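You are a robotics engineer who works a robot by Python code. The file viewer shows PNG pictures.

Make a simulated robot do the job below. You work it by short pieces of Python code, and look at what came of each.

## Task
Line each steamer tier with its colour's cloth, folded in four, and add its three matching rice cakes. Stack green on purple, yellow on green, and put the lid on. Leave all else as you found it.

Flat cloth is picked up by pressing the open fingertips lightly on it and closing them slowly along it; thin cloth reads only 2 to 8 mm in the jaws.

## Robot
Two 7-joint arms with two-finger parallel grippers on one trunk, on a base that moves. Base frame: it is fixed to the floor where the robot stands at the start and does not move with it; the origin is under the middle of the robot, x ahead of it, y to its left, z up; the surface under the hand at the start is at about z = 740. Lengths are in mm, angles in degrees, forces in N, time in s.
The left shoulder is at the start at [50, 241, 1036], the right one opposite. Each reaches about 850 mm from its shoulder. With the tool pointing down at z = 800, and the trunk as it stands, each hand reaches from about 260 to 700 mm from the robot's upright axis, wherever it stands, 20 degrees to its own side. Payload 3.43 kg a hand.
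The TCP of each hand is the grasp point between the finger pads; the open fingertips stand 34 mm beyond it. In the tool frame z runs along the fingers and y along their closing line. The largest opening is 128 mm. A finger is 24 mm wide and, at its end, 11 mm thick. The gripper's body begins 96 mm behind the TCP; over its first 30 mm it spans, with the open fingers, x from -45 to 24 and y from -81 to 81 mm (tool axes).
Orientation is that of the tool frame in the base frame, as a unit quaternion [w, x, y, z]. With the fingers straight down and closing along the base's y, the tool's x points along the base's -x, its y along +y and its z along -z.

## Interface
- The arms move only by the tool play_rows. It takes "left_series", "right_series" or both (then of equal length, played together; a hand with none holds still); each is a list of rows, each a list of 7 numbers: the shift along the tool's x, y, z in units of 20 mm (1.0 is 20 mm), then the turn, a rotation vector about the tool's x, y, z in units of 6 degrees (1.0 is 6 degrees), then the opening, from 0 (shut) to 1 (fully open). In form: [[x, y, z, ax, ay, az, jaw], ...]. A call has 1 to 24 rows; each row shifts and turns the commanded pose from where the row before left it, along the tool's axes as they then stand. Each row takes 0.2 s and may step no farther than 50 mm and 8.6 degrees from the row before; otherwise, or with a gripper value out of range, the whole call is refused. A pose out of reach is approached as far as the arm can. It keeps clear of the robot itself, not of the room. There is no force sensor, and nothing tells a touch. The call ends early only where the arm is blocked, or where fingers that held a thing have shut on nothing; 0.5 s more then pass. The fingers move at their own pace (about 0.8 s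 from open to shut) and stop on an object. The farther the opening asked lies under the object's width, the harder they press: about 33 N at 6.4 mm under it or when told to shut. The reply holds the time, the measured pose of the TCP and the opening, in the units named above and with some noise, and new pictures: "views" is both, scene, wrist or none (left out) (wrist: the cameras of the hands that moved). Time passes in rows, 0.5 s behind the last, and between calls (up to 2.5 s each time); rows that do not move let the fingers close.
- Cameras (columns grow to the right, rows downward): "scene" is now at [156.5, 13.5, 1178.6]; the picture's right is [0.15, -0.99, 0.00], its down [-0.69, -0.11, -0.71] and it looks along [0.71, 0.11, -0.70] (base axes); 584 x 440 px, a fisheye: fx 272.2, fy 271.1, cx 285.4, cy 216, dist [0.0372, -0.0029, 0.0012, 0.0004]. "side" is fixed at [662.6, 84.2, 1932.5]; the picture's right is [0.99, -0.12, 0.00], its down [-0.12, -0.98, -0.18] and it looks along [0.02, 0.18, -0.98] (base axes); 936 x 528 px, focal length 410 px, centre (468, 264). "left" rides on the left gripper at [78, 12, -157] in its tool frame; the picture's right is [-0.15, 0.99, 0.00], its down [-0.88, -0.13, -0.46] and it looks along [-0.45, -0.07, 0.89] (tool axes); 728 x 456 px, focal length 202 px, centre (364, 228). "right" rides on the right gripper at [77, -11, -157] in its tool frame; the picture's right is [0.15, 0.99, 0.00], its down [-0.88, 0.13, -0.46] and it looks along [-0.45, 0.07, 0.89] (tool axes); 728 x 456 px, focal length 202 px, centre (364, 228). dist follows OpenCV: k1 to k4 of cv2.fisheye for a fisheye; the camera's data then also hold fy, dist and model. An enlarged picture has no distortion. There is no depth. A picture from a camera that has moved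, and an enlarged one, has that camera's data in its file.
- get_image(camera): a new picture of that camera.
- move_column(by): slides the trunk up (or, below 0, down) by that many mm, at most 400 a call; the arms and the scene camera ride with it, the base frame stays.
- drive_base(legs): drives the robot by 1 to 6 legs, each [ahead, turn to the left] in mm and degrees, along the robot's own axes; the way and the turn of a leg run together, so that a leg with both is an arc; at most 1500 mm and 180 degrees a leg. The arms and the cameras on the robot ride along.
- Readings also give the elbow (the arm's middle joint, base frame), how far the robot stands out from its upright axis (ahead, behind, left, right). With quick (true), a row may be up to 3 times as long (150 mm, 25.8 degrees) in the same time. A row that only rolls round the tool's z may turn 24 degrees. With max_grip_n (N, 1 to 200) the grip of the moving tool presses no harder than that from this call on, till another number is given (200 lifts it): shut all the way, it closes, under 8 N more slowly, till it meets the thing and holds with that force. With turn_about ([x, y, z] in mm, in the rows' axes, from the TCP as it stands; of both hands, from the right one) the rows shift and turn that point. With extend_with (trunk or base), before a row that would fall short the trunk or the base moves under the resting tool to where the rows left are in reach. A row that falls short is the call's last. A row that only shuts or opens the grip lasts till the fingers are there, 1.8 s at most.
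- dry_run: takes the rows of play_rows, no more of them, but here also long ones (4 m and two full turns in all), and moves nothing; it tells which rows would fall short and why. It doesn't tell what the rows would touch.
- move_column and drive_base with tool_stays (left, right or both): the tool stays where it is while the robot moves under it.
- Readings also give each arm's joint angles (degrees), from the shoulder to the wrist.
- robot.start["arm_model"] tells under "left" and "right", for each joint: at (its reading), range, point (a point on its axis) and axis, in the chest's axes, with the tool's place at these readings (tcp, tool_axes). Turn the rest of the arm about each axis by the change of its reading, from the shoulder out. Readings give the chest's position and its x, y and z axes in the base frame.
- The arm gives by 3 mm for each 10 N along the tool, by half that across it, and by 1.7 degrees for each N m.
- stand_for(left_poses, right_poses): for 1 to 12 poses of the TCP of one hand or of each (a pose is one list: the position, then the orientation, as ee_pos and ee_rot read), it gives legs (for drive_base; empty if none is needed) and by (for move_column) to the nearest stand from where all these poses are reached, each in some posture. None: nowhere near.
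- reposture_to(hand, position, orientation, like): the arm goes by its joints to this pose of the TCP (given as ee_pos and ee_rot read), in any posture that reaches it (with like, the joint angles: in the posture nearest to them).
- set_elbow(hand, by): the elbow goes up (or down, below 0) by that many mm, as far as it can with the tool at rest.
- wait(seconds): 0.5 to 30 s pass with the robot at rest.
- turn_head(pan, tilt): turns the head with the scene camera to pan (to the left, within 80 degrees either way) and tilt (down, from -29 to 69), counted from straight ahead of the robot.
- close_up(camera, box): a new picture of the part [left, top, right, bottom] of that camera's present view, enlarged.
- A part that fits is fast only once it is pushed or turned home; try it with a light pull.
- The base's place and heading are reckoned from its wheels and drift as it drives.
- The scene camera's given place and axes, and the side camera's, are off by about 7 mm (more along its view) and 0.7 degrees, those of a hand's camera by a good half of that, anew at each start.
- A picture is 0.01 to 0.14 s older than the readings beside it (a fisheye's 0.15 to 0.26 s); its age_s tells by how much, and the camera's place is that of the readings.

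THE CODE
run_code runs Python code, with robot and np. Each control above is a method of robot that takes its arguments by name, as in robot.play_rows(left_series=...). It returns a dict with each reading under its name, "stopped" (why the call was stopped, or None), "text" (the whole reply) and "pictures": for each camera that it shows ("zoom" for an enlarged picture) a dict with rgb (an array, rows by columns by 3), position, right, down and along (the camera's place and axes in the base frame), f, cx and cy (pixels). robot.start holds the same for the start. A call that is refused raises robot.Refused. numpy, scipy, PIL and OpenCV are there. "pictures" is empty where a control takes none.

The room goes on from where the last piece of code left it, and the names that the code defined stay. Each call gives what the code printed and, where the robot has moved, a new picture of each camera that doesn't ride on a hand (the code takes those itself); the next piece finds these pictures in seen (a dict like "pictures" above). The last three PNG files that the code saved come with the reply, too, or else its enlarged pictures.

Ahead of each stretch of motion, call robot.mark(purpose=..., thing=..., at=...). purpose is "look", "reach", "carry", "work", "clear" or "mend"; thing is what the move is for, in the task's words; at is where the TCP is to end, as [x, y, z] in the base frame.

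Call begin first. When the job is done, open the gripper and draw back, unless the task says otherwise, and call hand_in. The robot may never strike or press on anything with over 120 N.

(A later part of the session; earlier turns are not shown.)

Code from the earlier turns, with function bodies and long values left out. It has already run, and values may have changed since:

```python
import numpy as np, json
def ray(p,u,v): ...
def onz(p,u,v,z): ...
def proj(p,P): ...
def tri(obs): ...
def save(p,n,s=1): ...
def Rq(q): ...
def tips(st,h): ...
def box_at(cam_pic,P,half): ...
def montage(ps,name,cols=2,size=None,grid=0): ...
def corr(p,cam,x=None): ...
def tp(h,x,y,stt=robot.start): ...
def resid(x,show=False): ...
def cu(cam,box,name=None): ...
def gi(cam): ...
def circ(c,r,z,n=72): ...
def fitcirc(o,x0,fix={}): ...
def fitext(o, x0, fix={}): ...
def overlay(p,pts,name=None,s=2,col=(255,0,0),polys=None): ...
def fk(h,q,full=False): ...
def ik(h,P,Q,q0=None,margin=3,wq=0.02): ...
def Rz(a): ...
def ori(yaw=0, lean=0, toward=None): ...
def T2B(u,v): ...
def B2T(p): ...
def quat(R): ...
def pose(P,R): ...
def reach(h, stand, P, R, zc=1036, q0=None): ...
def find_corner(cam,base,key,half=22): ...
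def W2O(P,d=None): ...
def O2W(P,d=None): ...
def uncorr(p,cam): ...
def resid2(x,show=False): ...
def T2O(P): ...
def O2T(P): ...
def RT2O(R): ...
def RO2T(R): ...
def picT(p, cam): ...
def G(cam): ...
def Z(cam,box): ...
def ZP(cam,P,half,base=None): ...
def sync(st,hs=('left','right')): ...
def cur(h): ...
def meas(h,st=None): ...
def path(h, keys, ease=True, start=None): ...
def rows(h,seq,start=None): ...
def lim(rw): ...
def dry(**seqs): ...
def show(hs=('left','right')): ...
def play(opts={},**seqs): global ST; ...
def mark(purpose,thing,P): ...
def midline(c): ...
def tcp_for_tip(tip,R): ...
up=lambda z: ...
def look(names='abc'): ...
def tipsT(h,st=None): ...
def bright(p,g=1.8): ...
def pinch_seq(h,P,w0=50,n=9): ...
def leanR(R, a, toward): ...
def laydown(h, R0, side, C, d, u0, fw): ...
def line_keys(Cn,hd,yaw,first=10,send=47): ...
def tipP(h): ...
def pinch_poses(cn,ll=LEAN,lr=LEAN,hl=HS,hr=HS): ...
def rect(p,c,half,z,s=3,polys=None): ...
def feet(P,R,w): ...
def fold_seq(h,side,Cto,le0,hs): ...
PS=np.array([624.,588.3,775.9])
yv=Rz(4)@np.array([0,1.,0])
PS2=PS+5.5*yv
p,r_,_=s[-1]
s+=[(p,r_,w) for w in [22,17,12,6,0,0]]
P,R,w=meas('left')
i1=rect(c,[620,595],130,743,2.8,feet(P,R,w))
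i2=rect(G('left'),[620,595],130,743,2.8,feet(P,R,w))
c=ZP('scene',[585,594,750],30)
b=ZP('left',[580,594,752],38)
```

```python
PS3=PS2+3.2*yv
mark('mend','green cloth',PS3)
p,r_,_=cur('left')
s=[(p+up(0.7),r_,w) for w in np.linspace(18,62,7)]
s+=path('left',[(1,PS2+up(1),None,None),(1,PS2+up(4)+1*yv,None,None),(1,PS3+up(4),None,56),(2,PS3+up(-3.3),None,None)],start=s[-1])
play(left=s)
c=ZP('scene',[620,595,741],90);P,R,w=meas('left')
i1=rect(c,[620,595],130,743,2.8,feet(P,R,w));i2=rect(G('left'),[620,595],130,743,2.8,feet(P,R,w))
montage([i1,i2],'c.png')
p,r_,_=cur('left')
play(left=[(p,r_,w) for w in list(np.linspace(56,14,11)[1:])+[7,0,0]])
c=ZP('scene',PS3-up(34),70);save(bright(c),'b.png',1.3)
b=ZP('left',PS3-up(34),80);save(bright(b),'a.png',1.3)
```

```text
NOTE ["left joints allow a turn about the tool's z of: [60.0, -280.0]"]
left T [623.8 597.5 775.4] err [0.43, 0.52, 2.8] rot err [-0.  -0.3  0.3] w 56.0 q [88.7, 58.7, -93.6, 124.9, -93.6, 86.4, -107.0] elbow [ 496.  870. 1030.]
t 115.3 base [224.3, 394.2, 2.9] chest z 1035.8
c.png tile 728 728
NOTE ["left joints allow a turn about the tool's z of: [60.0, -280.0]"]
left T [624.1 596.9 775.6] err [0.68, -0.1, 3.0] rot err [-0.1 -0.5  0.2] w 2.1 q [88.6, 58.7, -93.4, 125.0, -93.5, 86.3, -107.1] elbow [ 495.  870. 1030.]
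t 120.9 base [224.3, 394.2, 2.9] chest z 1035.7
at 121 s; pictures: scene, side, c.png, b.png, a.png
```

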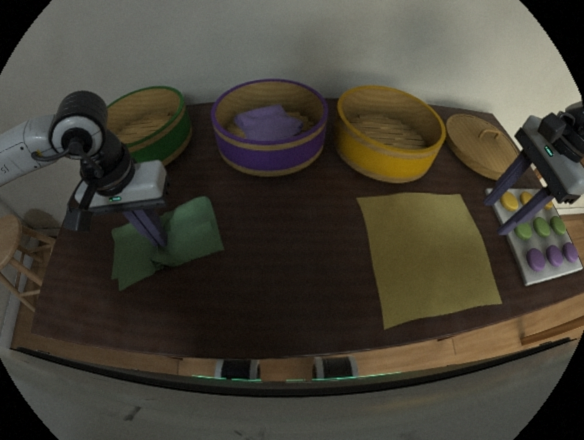

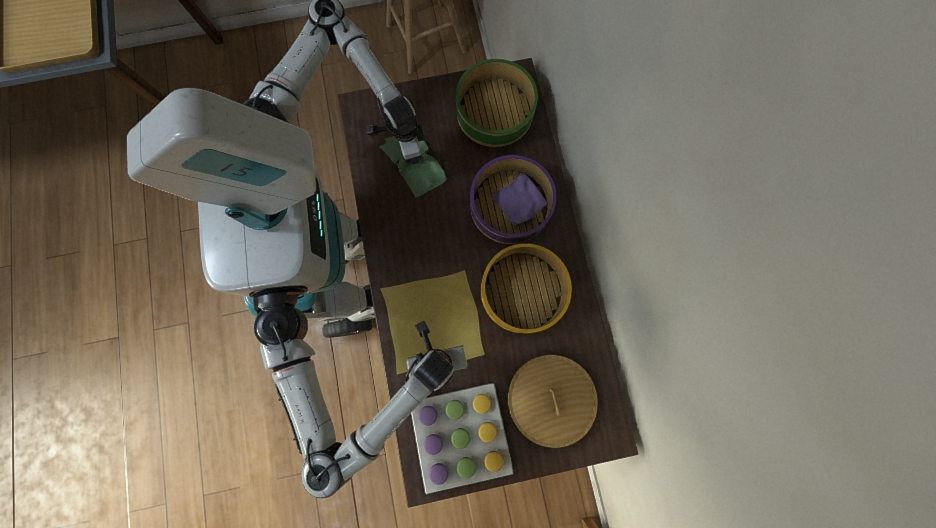

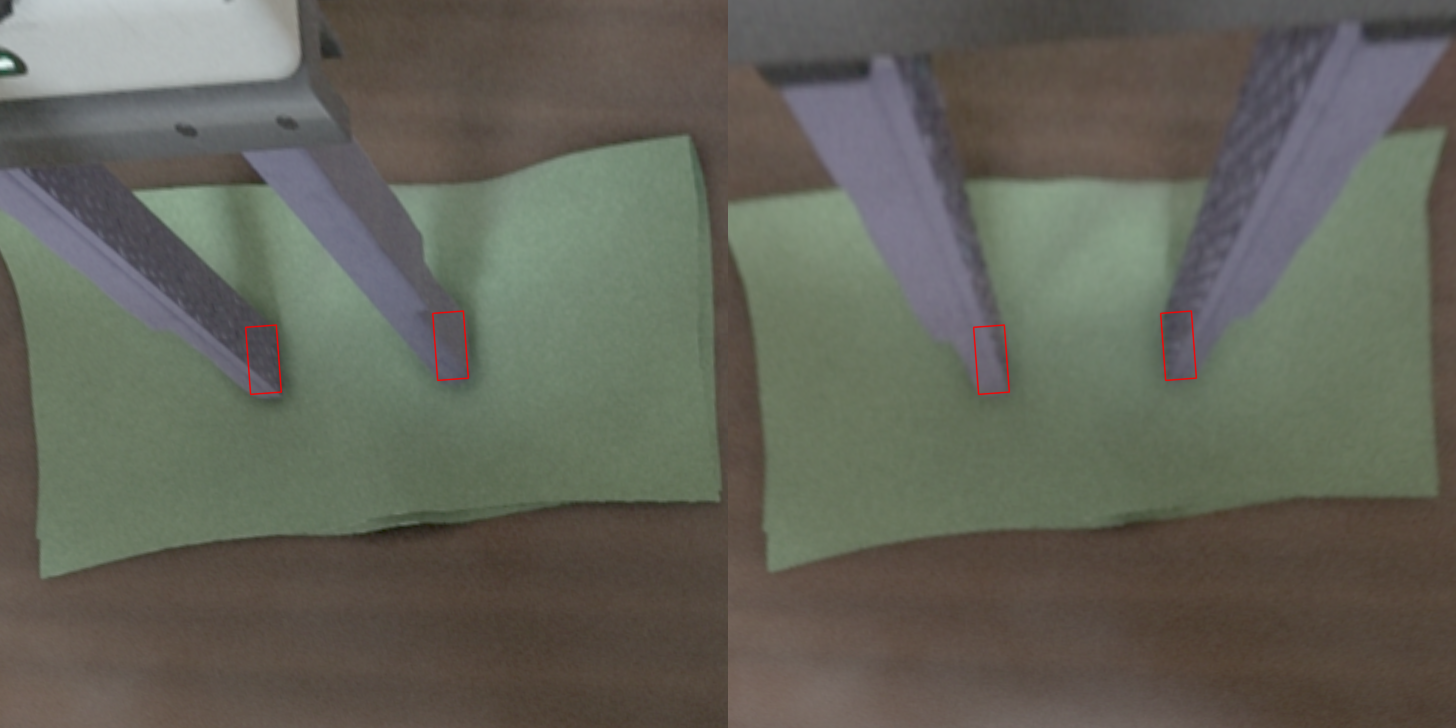

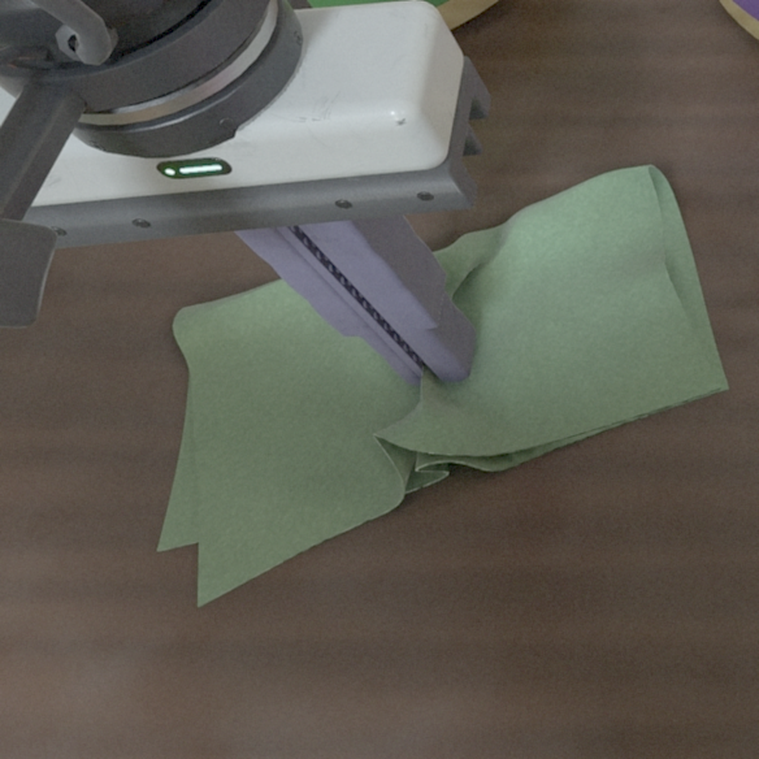

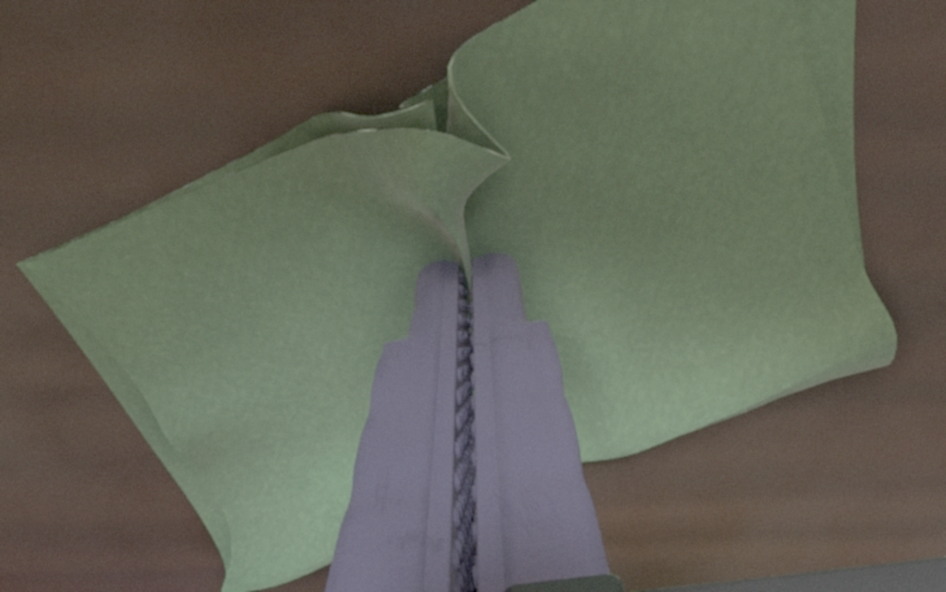

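```python
mark('mend','green cloth',PS3)
p,r_,_=cur('left')
play(left=[(p+up(1.2),r_,w) for w in np.linspace(10,62,9)])
def two(h,cen,half=150,z=743,name='c.png',s=2.4):
    c=ZP('scene',[*cen,741],100);P,R,w=meas(h)
    i1=rect(c,cen,half,z,s,feet(P,R,w));i2=rect(G(h),cen,half,z,s,feet(P,R,w));montage([i1,i2],name)
two('left',[620,595])
c=ZP('scene',PS3-up(34),85);save(bright(c),'b.png',1.3)
```

```text
NOTE ["left joints allow a turn about the tool's z of: [60.0, -280.0]"]
left T [624.  596.9 775.5] err [0.58, -0.09, 1.7] rot err [-0.  -0.3  0.2] w 61.4 q [88.5, 58.6, -93.3, 125.1, -93.7, 86.5, -106.8] elbow [ 496.  870. 1030.]
t 123.0 base [224.3, 394.2, 2.9] chest z 1035.7
c.png tile 720 720
at 123 s; pictures: scene, side, c.png, b.png
```

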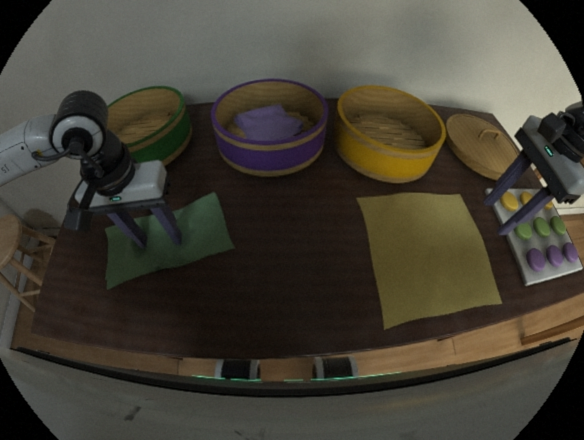

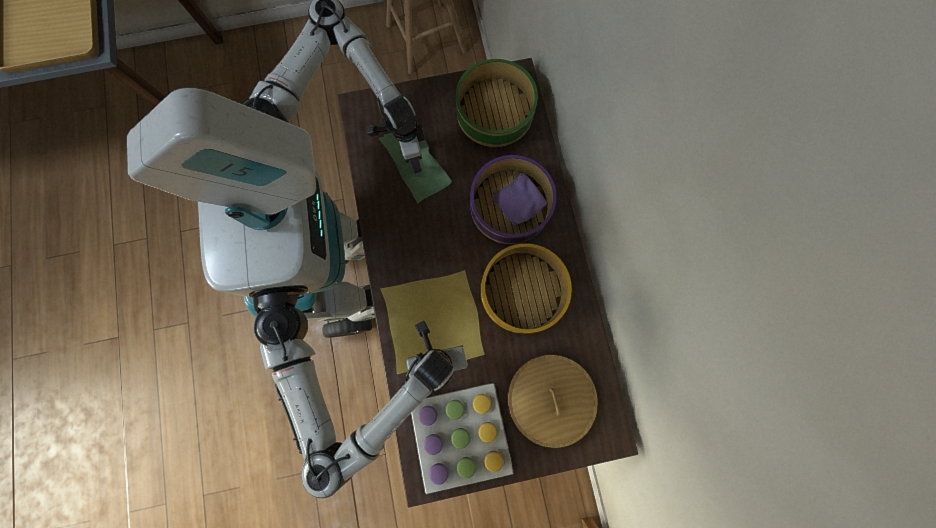

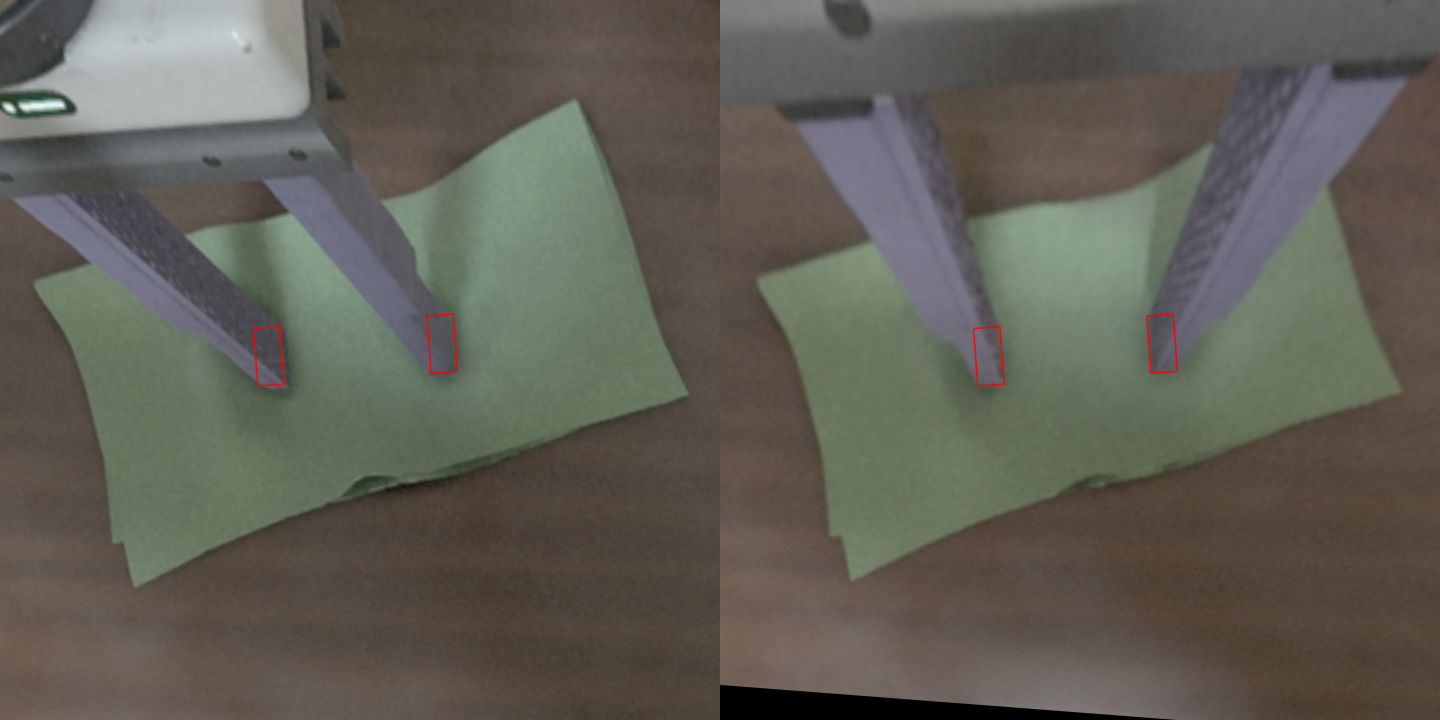

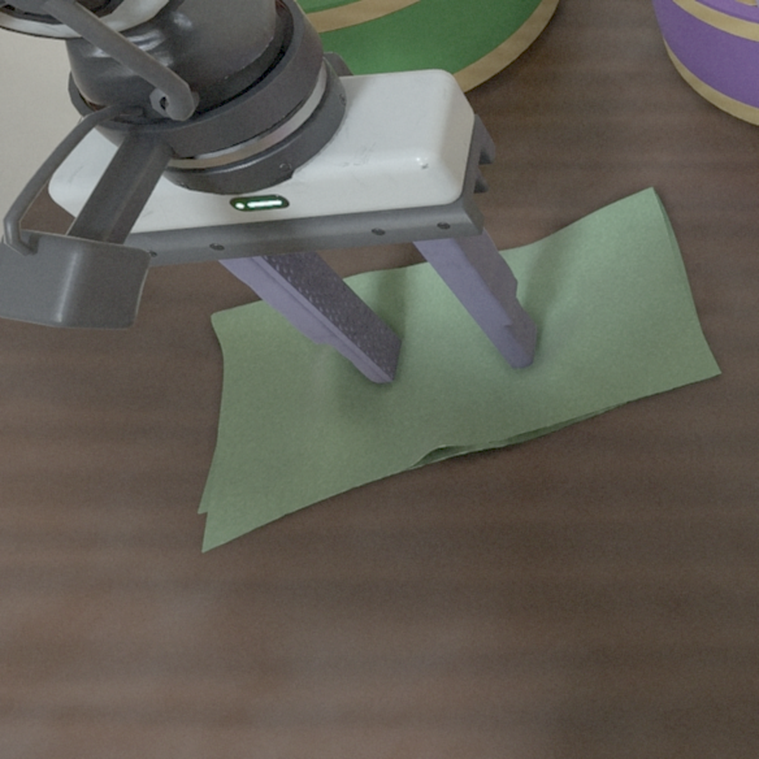

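```python
mark('mend','green cloth',PS3+[3,-8,14])
play(left=path('left',[(2,PS3+up(7),None,None),(3,PS3+[3,-8,14],ori(16),46)]))
two('left',[620,595])
d_=ZP('side',[625,590,745],50);save(rect(d_,[620,595],150,743,2.4),'b.png')
```

```text
NOTE ["left joints allow a turn about the tool's z of: [70.0, -260.0]"]
left T [626.7 589.6 790.2] err [0.32, 0.63, 0.3] rot err [ 0.  -0.3 -0.3] w 45.9 q [89.7, 56.9, -91.5, 124.3, -91.5, 88.6, -94.4] elbow [ 503.  864. 1034.]
t 124.4 base [224.3, 394.2, 2.9] chest z 1035.7
c.png tile 720 720
at 124 s; pictures: scene, side, c.png, b.png
```

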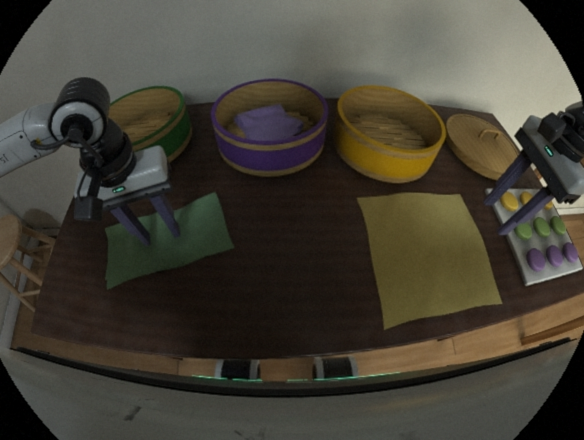

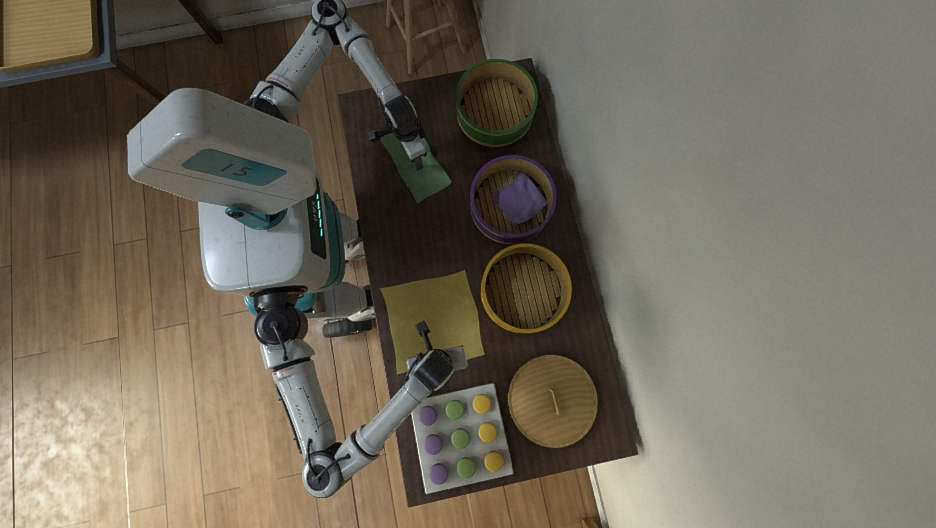

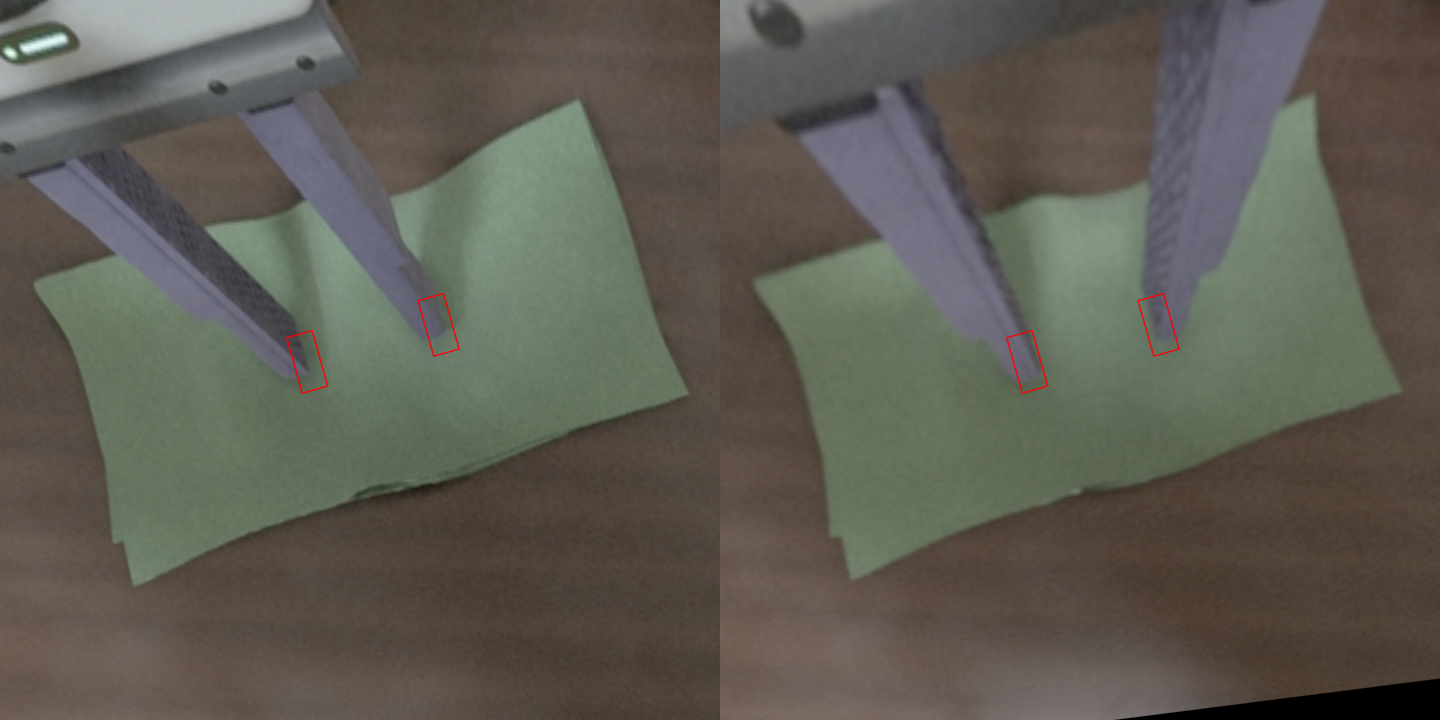

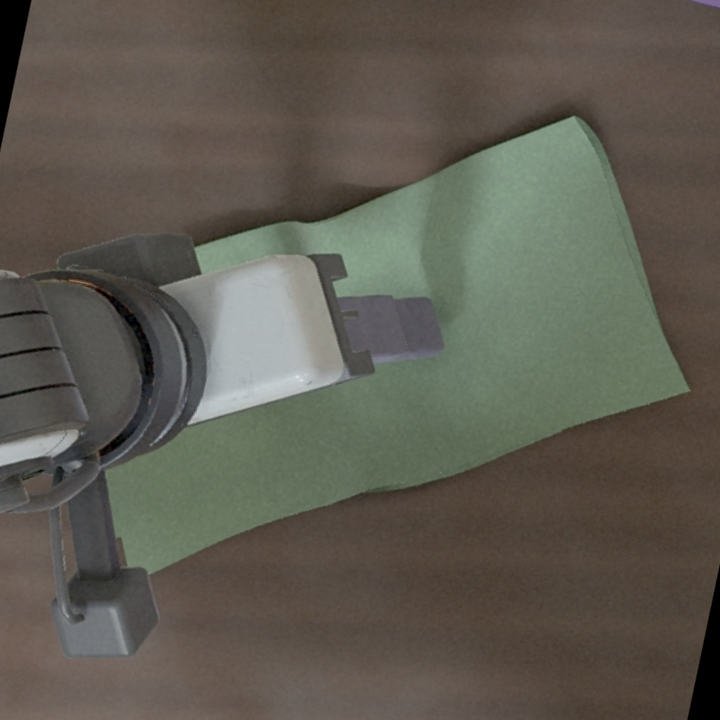

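```python
PS=np.array([627.,583.,775.7])
mark('mend','green cloth',PS)
s=path('left',[(2,PS+up(4),ori(17),46),(2,PS+up(-3.0),None,None)])
p,r_,_=s[-1]
s+=[(p,r_,w) for w in list(np.linspace(46,14,9)[1:])+[7,0,0]]
play(left=s)
c=ZP('scene',PS-up(34),70);save(bright(c),'b.png',1.3)
b=ZP('left',PS-up(34),80);save(bright(b),'a.png',1.3)
```

```text
NOTE ["left joints allow a turn about the tool's z of: [80.0, -260.0]"]
left T [627.9 582.8 775.5] err [0.89, -0.23, 2.8] rot err [-0.2 -0.   0. ] w 2.1 q [89.1, 55.6, -93.8, 123.5, -92.9, 86.3, -92.5] elbow [ 509.  859. 1031.]
t 129.9 base [224.3, 394.2, 2.9] chest z 1035.0
at 130 s; pictures: scene, side, b.png, a.png
```

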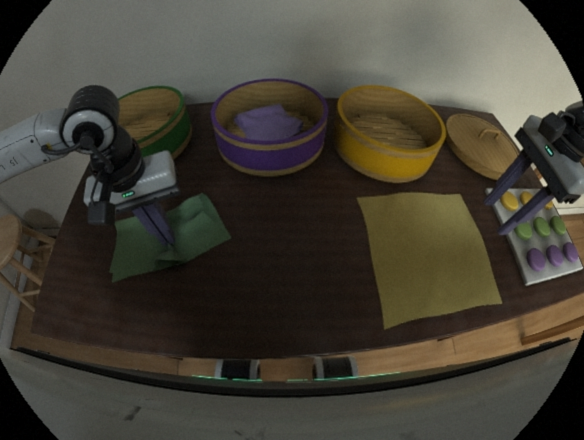

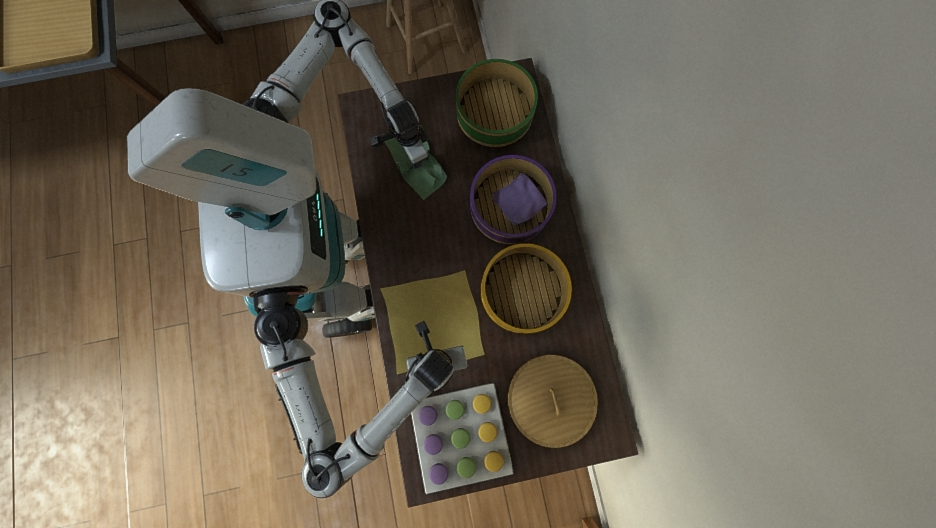

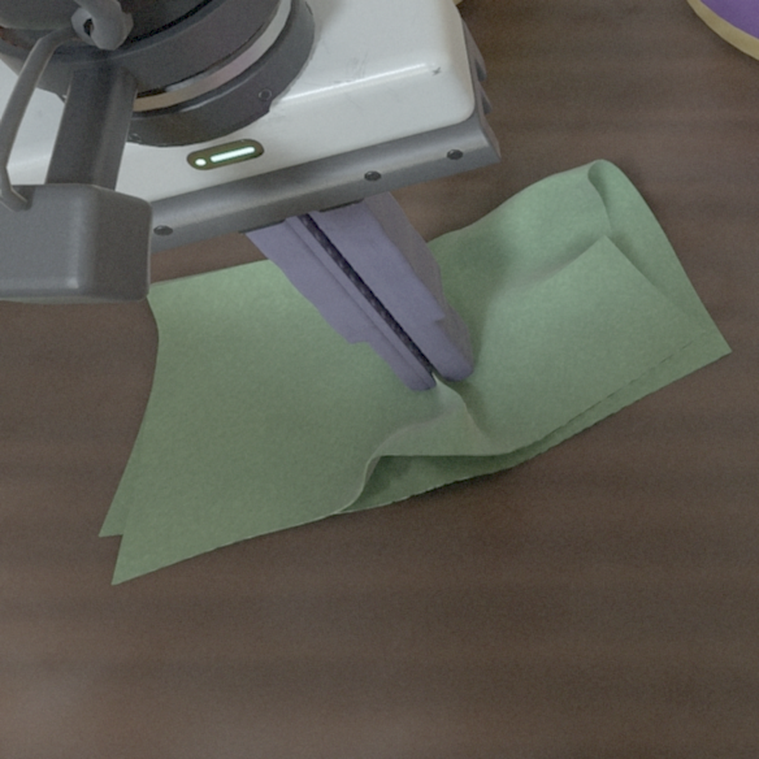

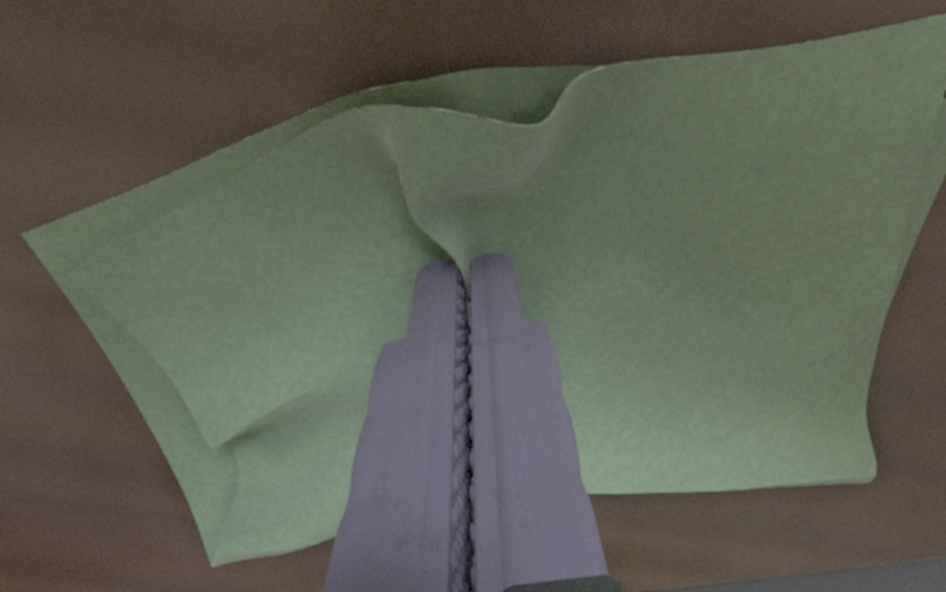

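```python
mark('mend','green cloth',PS)
p,r_,_=cur('left')
play(left=[(p+up(0.8),r_,w) for w in np.linspace(9,58,8)])
two('left',[620,595])
d_=ZP('side',[625,590,745],50);save(rect(d_,[620,595],150,743,2.4),'b.png')
```

```text
NOTE ["left joints allow a turn about the tool's z of: [80.0, -260.0]"]
left T [627.8 583.  775.6] err [0.81, -0.02, 2.1] rot err [-0.1 -0.2  0. ] w 57.8 q [89.0, 55.7, -93.7, 123.8, -93.2, 86.3, -92.4] elbow [ 509.  859. 1031.]
t 138.3 base [224.3, 394.2, 2.9] chest z 1035.0
c.png tile 720 720
at 138 s; pictures: scene, side, c.png, b.png
```

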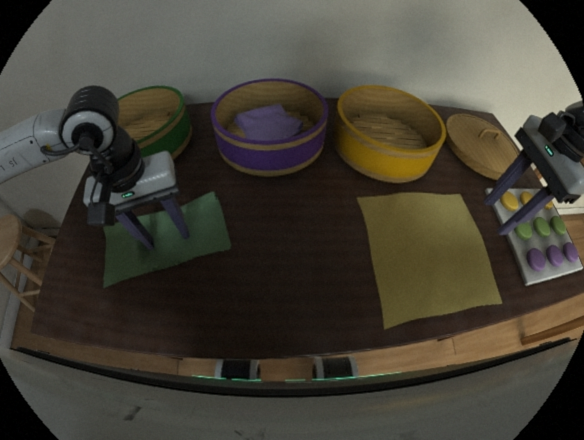

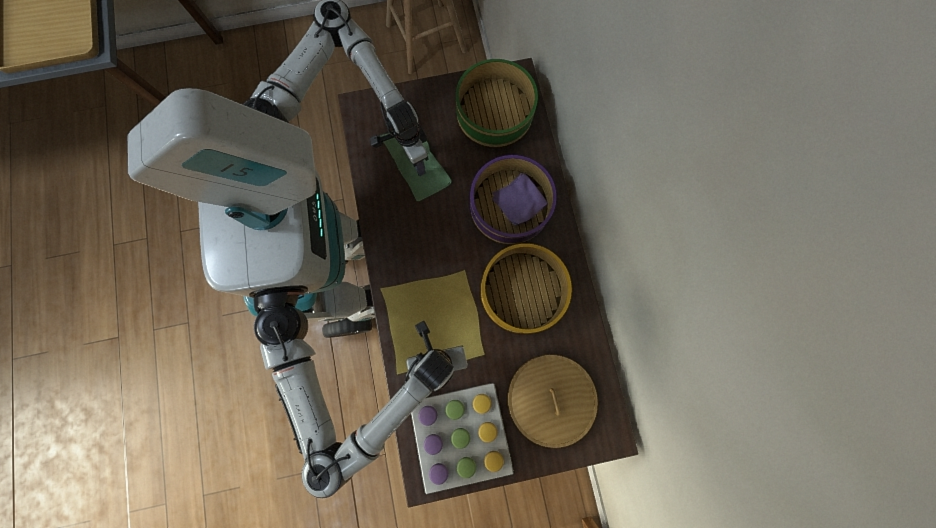

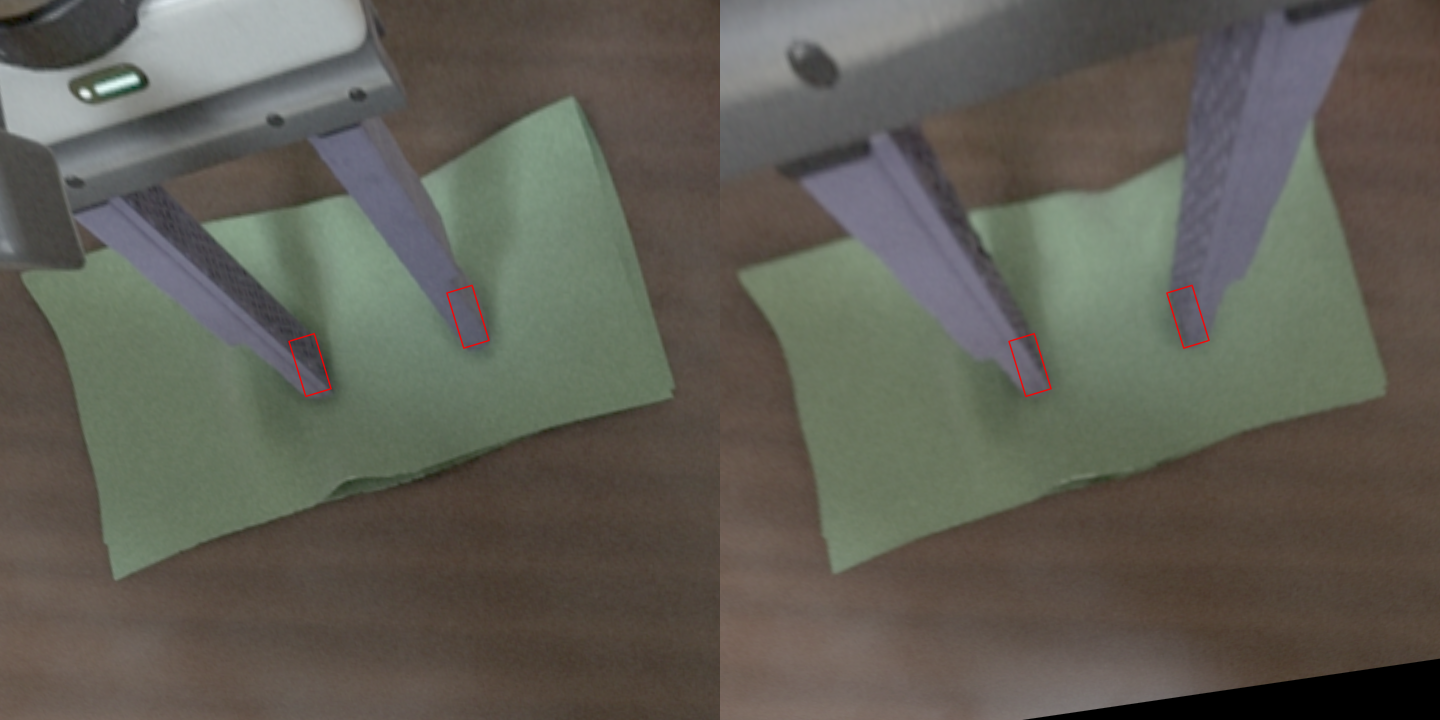

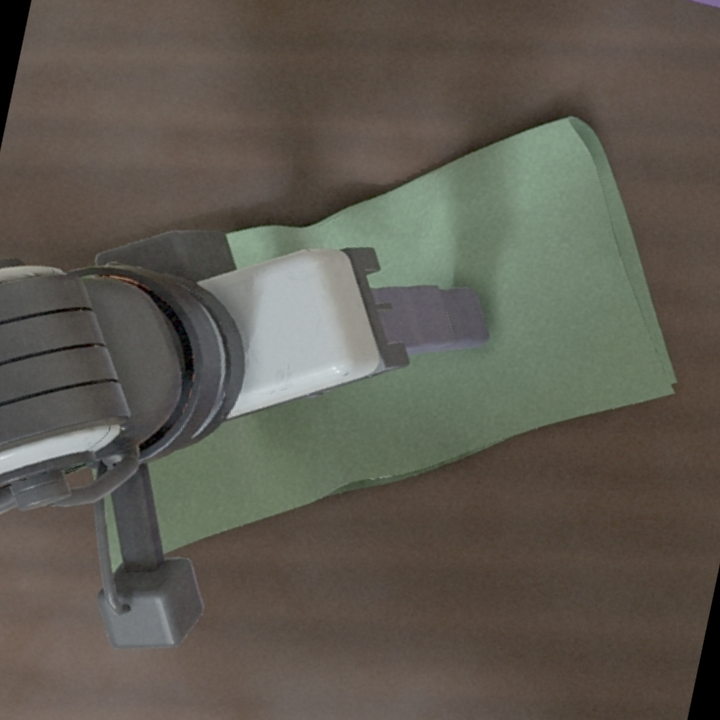

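```python
y17=Rz(17)@np.array([0,1.,0])
PS=PS+1.3*y17
mark('mend','green cloth',PS)
s=path('left',[(2,PS+up(5),None,58),(2,PS+up(5),None,75),(2,PS+up(-3.0),None,None)])
p,r_,_=s[-1]
s+=[(p,r_,w) for w in list(np.linspace(75,30,11)[1:])]
play(left=s)
c=ZP('scene',PS-up(34),70);save(bright(c),'b.png',1.3)
b=ZP('left',PS-up(34),80);save(bright(b),'a.png',1.3)
```

```text
NOTE ["left joints allow a turn about the tool's z of: [80.0, -260.0]"]
left T [627.6 584.3 775.4] err [1.01, 0.05, 2.7] rot err [ 0.  -0.1 -0.1] w 28.8 q [88.8, 55.8, -93.5, 123.7, -93.2, 86.6, -92.7] elbow [ 509.  859. 1030.]
t 144.7 base [224.3, 394.2, 2.9] chest z 1035.0
at 145 s; pictures: scene, side, b.png, a.png
```

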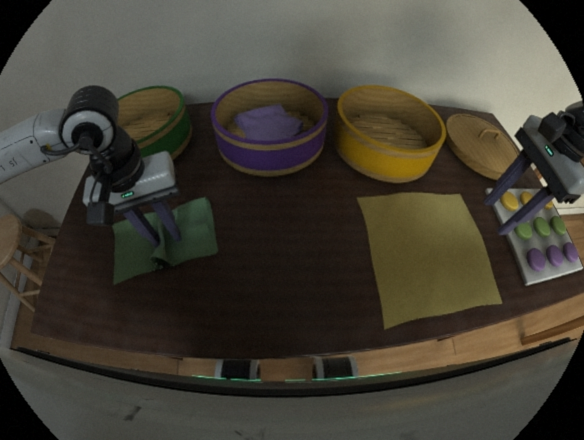

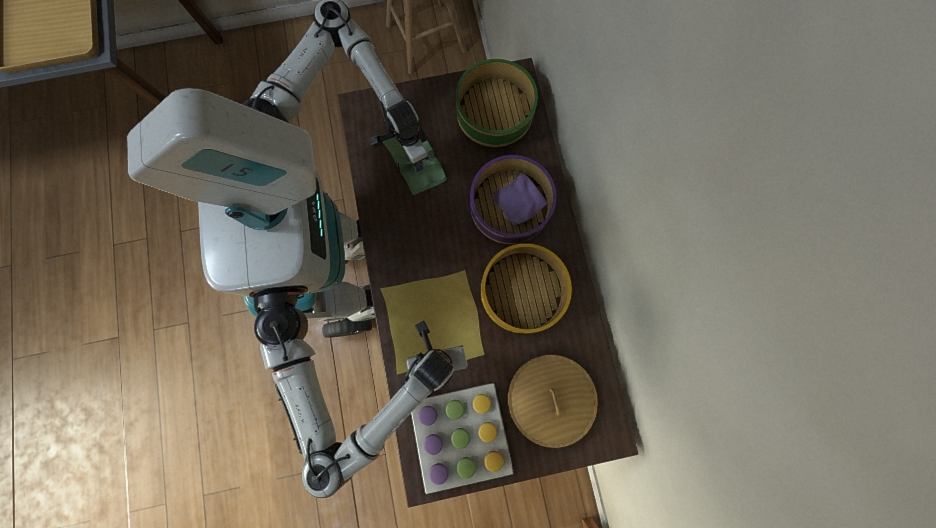

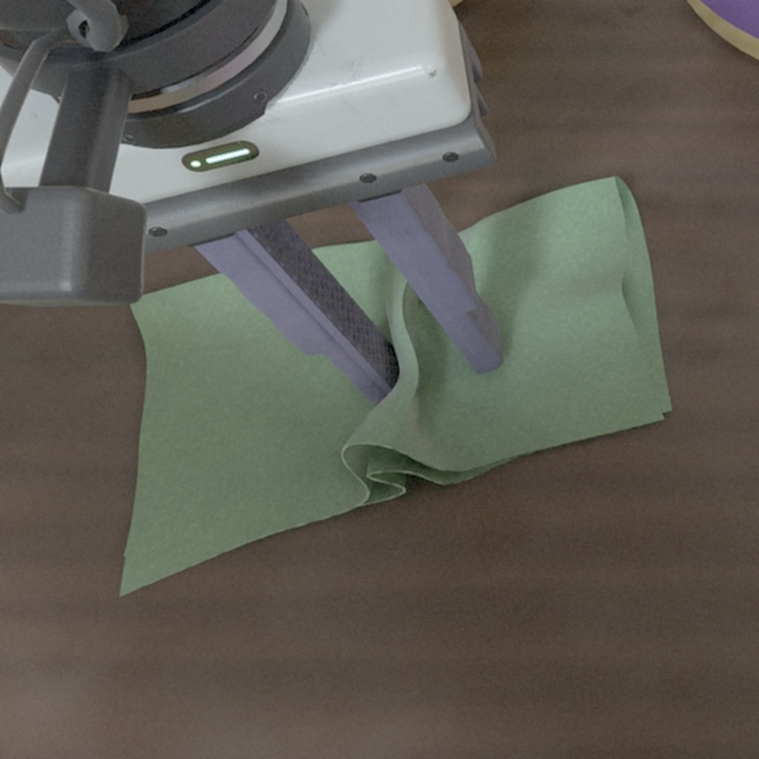

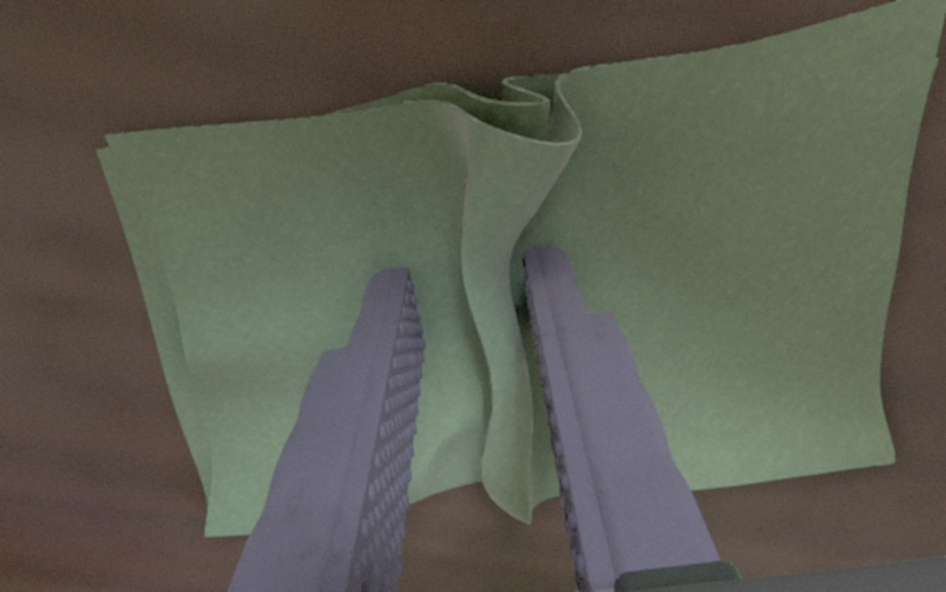

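```python
p,r_,_=cur('left')
play(left=[(p,r_,w) for w in [25,21,17,13,7,0,0]])
c=ZP('scene',PS-up(34),70);save(bright(c),'b.png',1.3)
b=ZP('left',PS-up(34),80);save(bright(b),'a.png',1.3)
```

```text
NOTE ["left joints allow a turn about the tool's z of: [80.0, -260.0]"]
left T [627.4 584.7 775.5] err [0.75, 0.48, 2.8] rot err [ 0.1 -0.3 -0.1] w 2.6 q [88.8, 55.9, -93.4, 124.0, -93.5, 86.7, -92.5] elbow [ 508.  860. 1030.]
t 147.9 base [224.3, 394.2, 2.9] chest z 1035.0
at 148 s; pictures: scene, side, b.png, a.png
```

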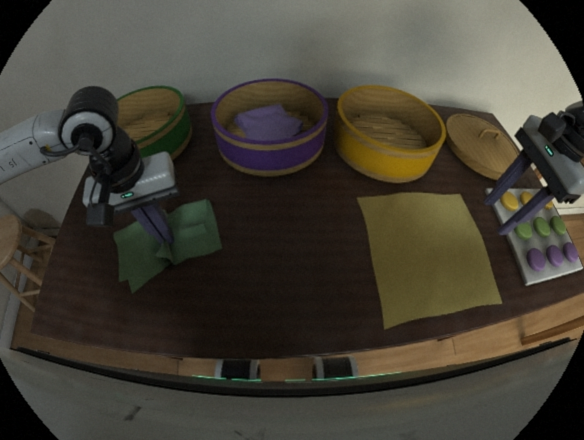

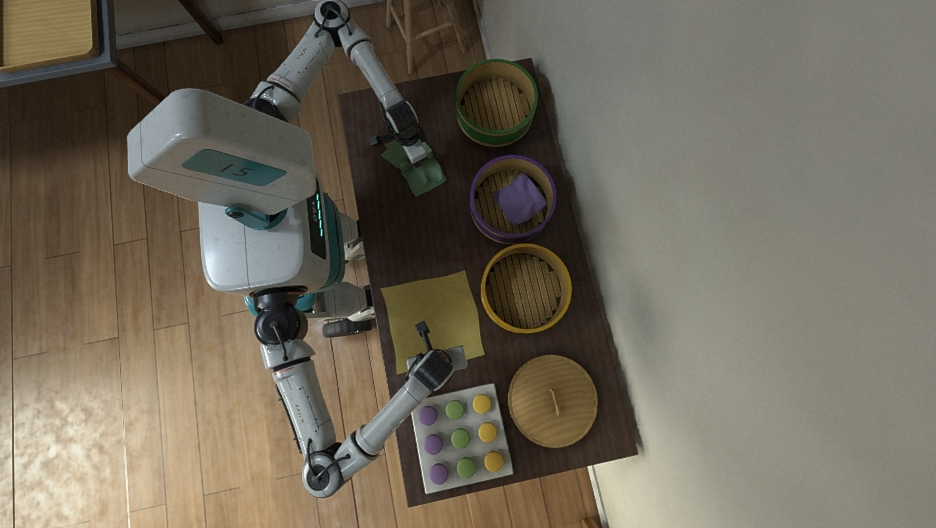

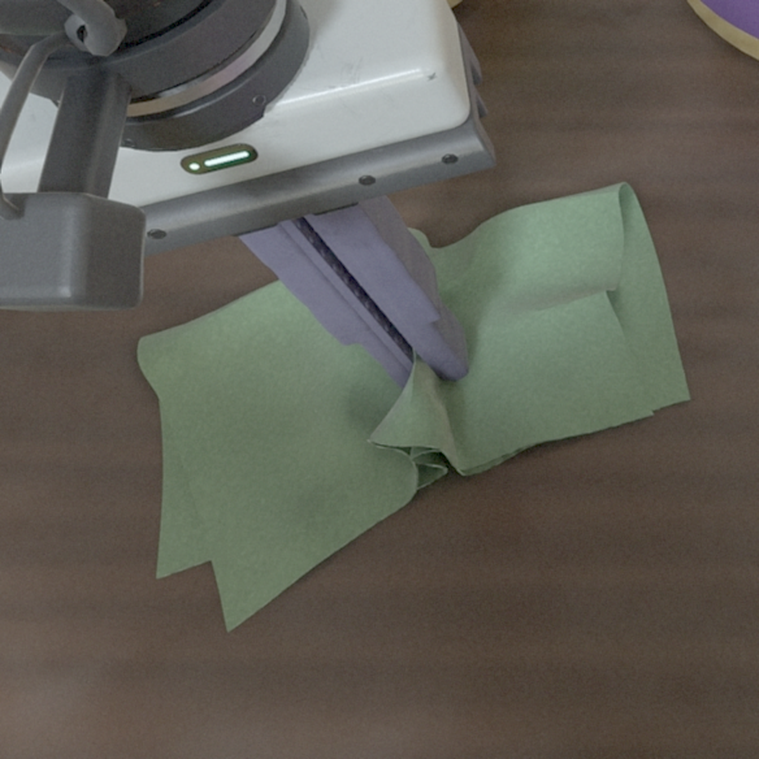

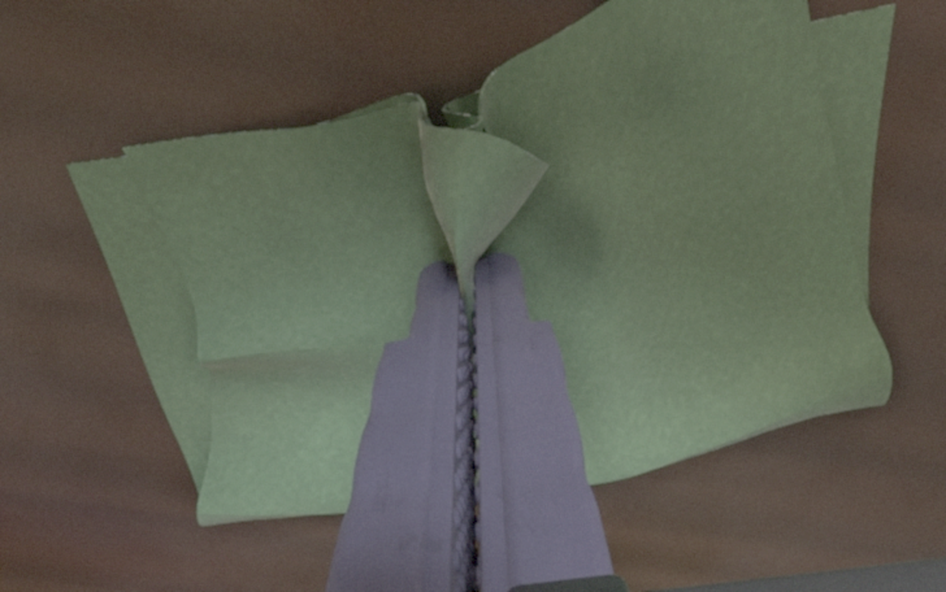

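```python
mark('mend','green cloth',PS+up(28))
play(left=path('left',[(2,PS+up(2),None,None),(4,PS+up(28),None,None)]))
Pt=tipP('left')
c=ZP('scene',Pt-up(20),65);save(bright(c),'b.png',1.3)
b=ZP('left',Pt-up(10),80);save(bright(b),'a.png',1.3)
```

```text
NOTE ["left joints allow a turn about the tool's z of: [80.0, -260.0]"]
left T [626.6 584.9 804. ] err [-0.04, 0.65, 0.3] rot err [ 0.1 -0.2 -0.1] w 2.6 q [91.6, 56.0, -90.8, 124.2, -89.2, 90.0, -92.6] elbow [ 508.  861. 1040.]
t 149.5 base [224.3, 394.2, 2.9] chest z 1035.0
at 150 s; pictures: scene, side, b.png, a.png
```

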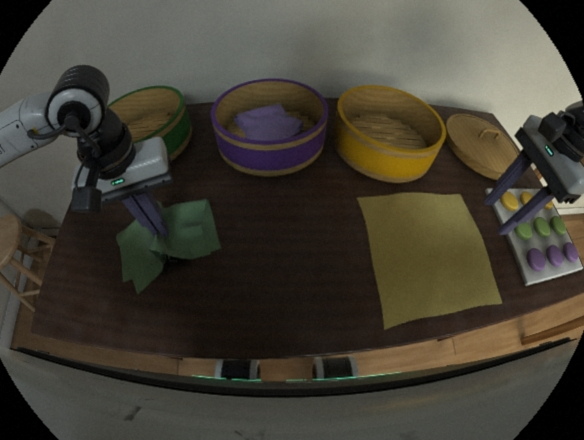

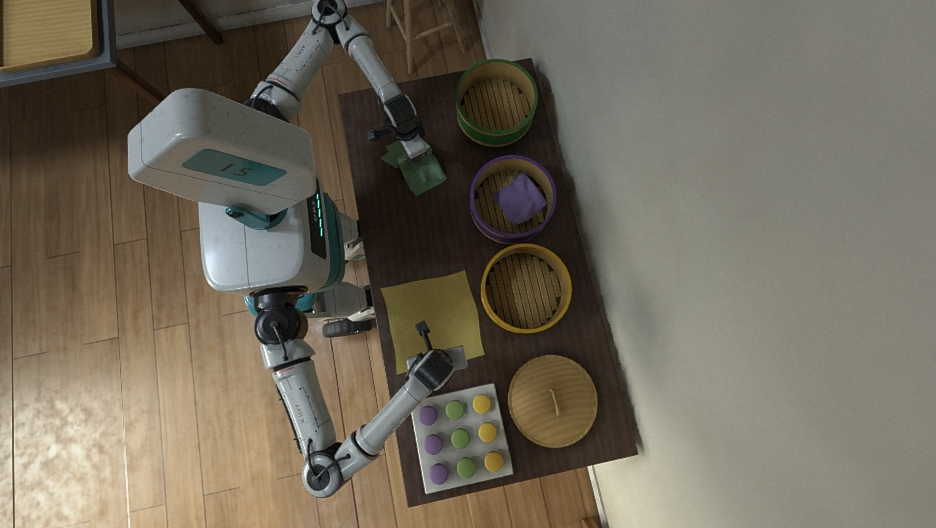

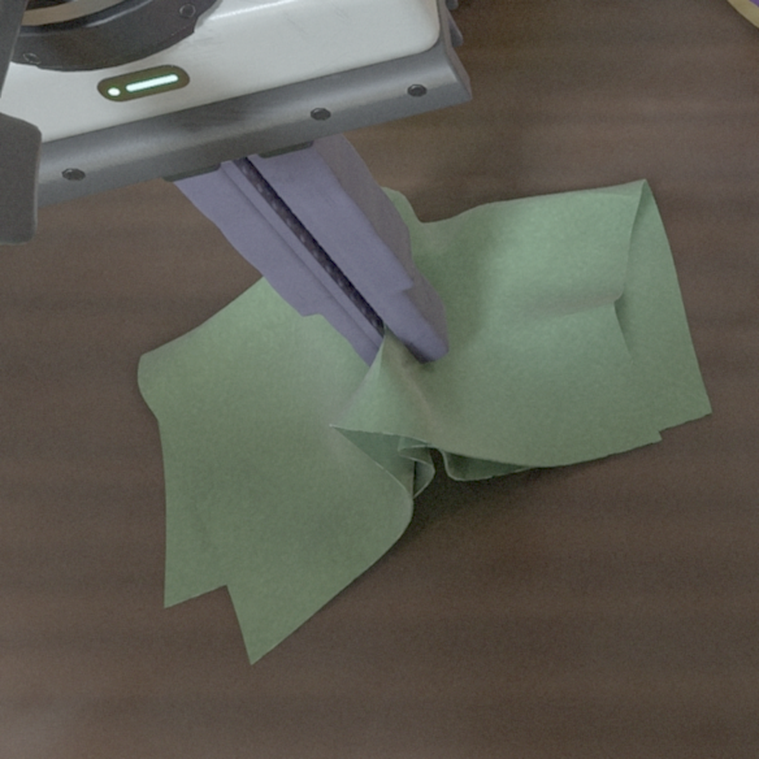

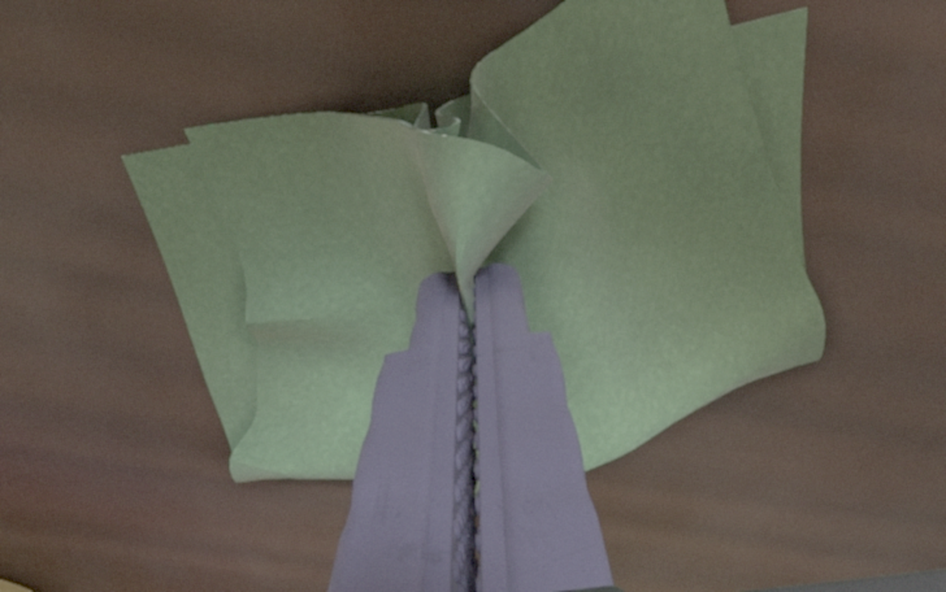

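```python
mark('carry','green cloth',PS+[15,15,138])
play(left=path('left',[(6,PS+[3,2,100],None,None),(3,PS+[15,15,138],Rz(8)@ori(17),None)]))
Pt=tipP('left');print(Pt)
c=ZP('scene',Pt-up(50),70);save(bright(c),'b.png',1.3)
b=ZP('left',Pt-up(40),80);save(bright(b),'a.png',1.3)
d_=ZP('side',Pt-up(50),45);save(bright(d_),'c.png')
```

```text
NOTE ["left joints allow a turn about the tool's z of: [80.0, -260.0]"]
left T [642.  599.4 914.1] err [0.36, 0.21, 0.4] rot err [-0.   0.2  0. ] w 2.6 q [102.9, 55.3, -83.1, 116.5, -75.1, 102.2, -89.3] elbow [ 504.  858. 1082.]
t 151.8 base [224.3, 394.2, 2.9] chest z 1036.5
[641.8 599.4 880.1]
at 152 s; pictures: scene, side, b.png, a.png, c.png
```

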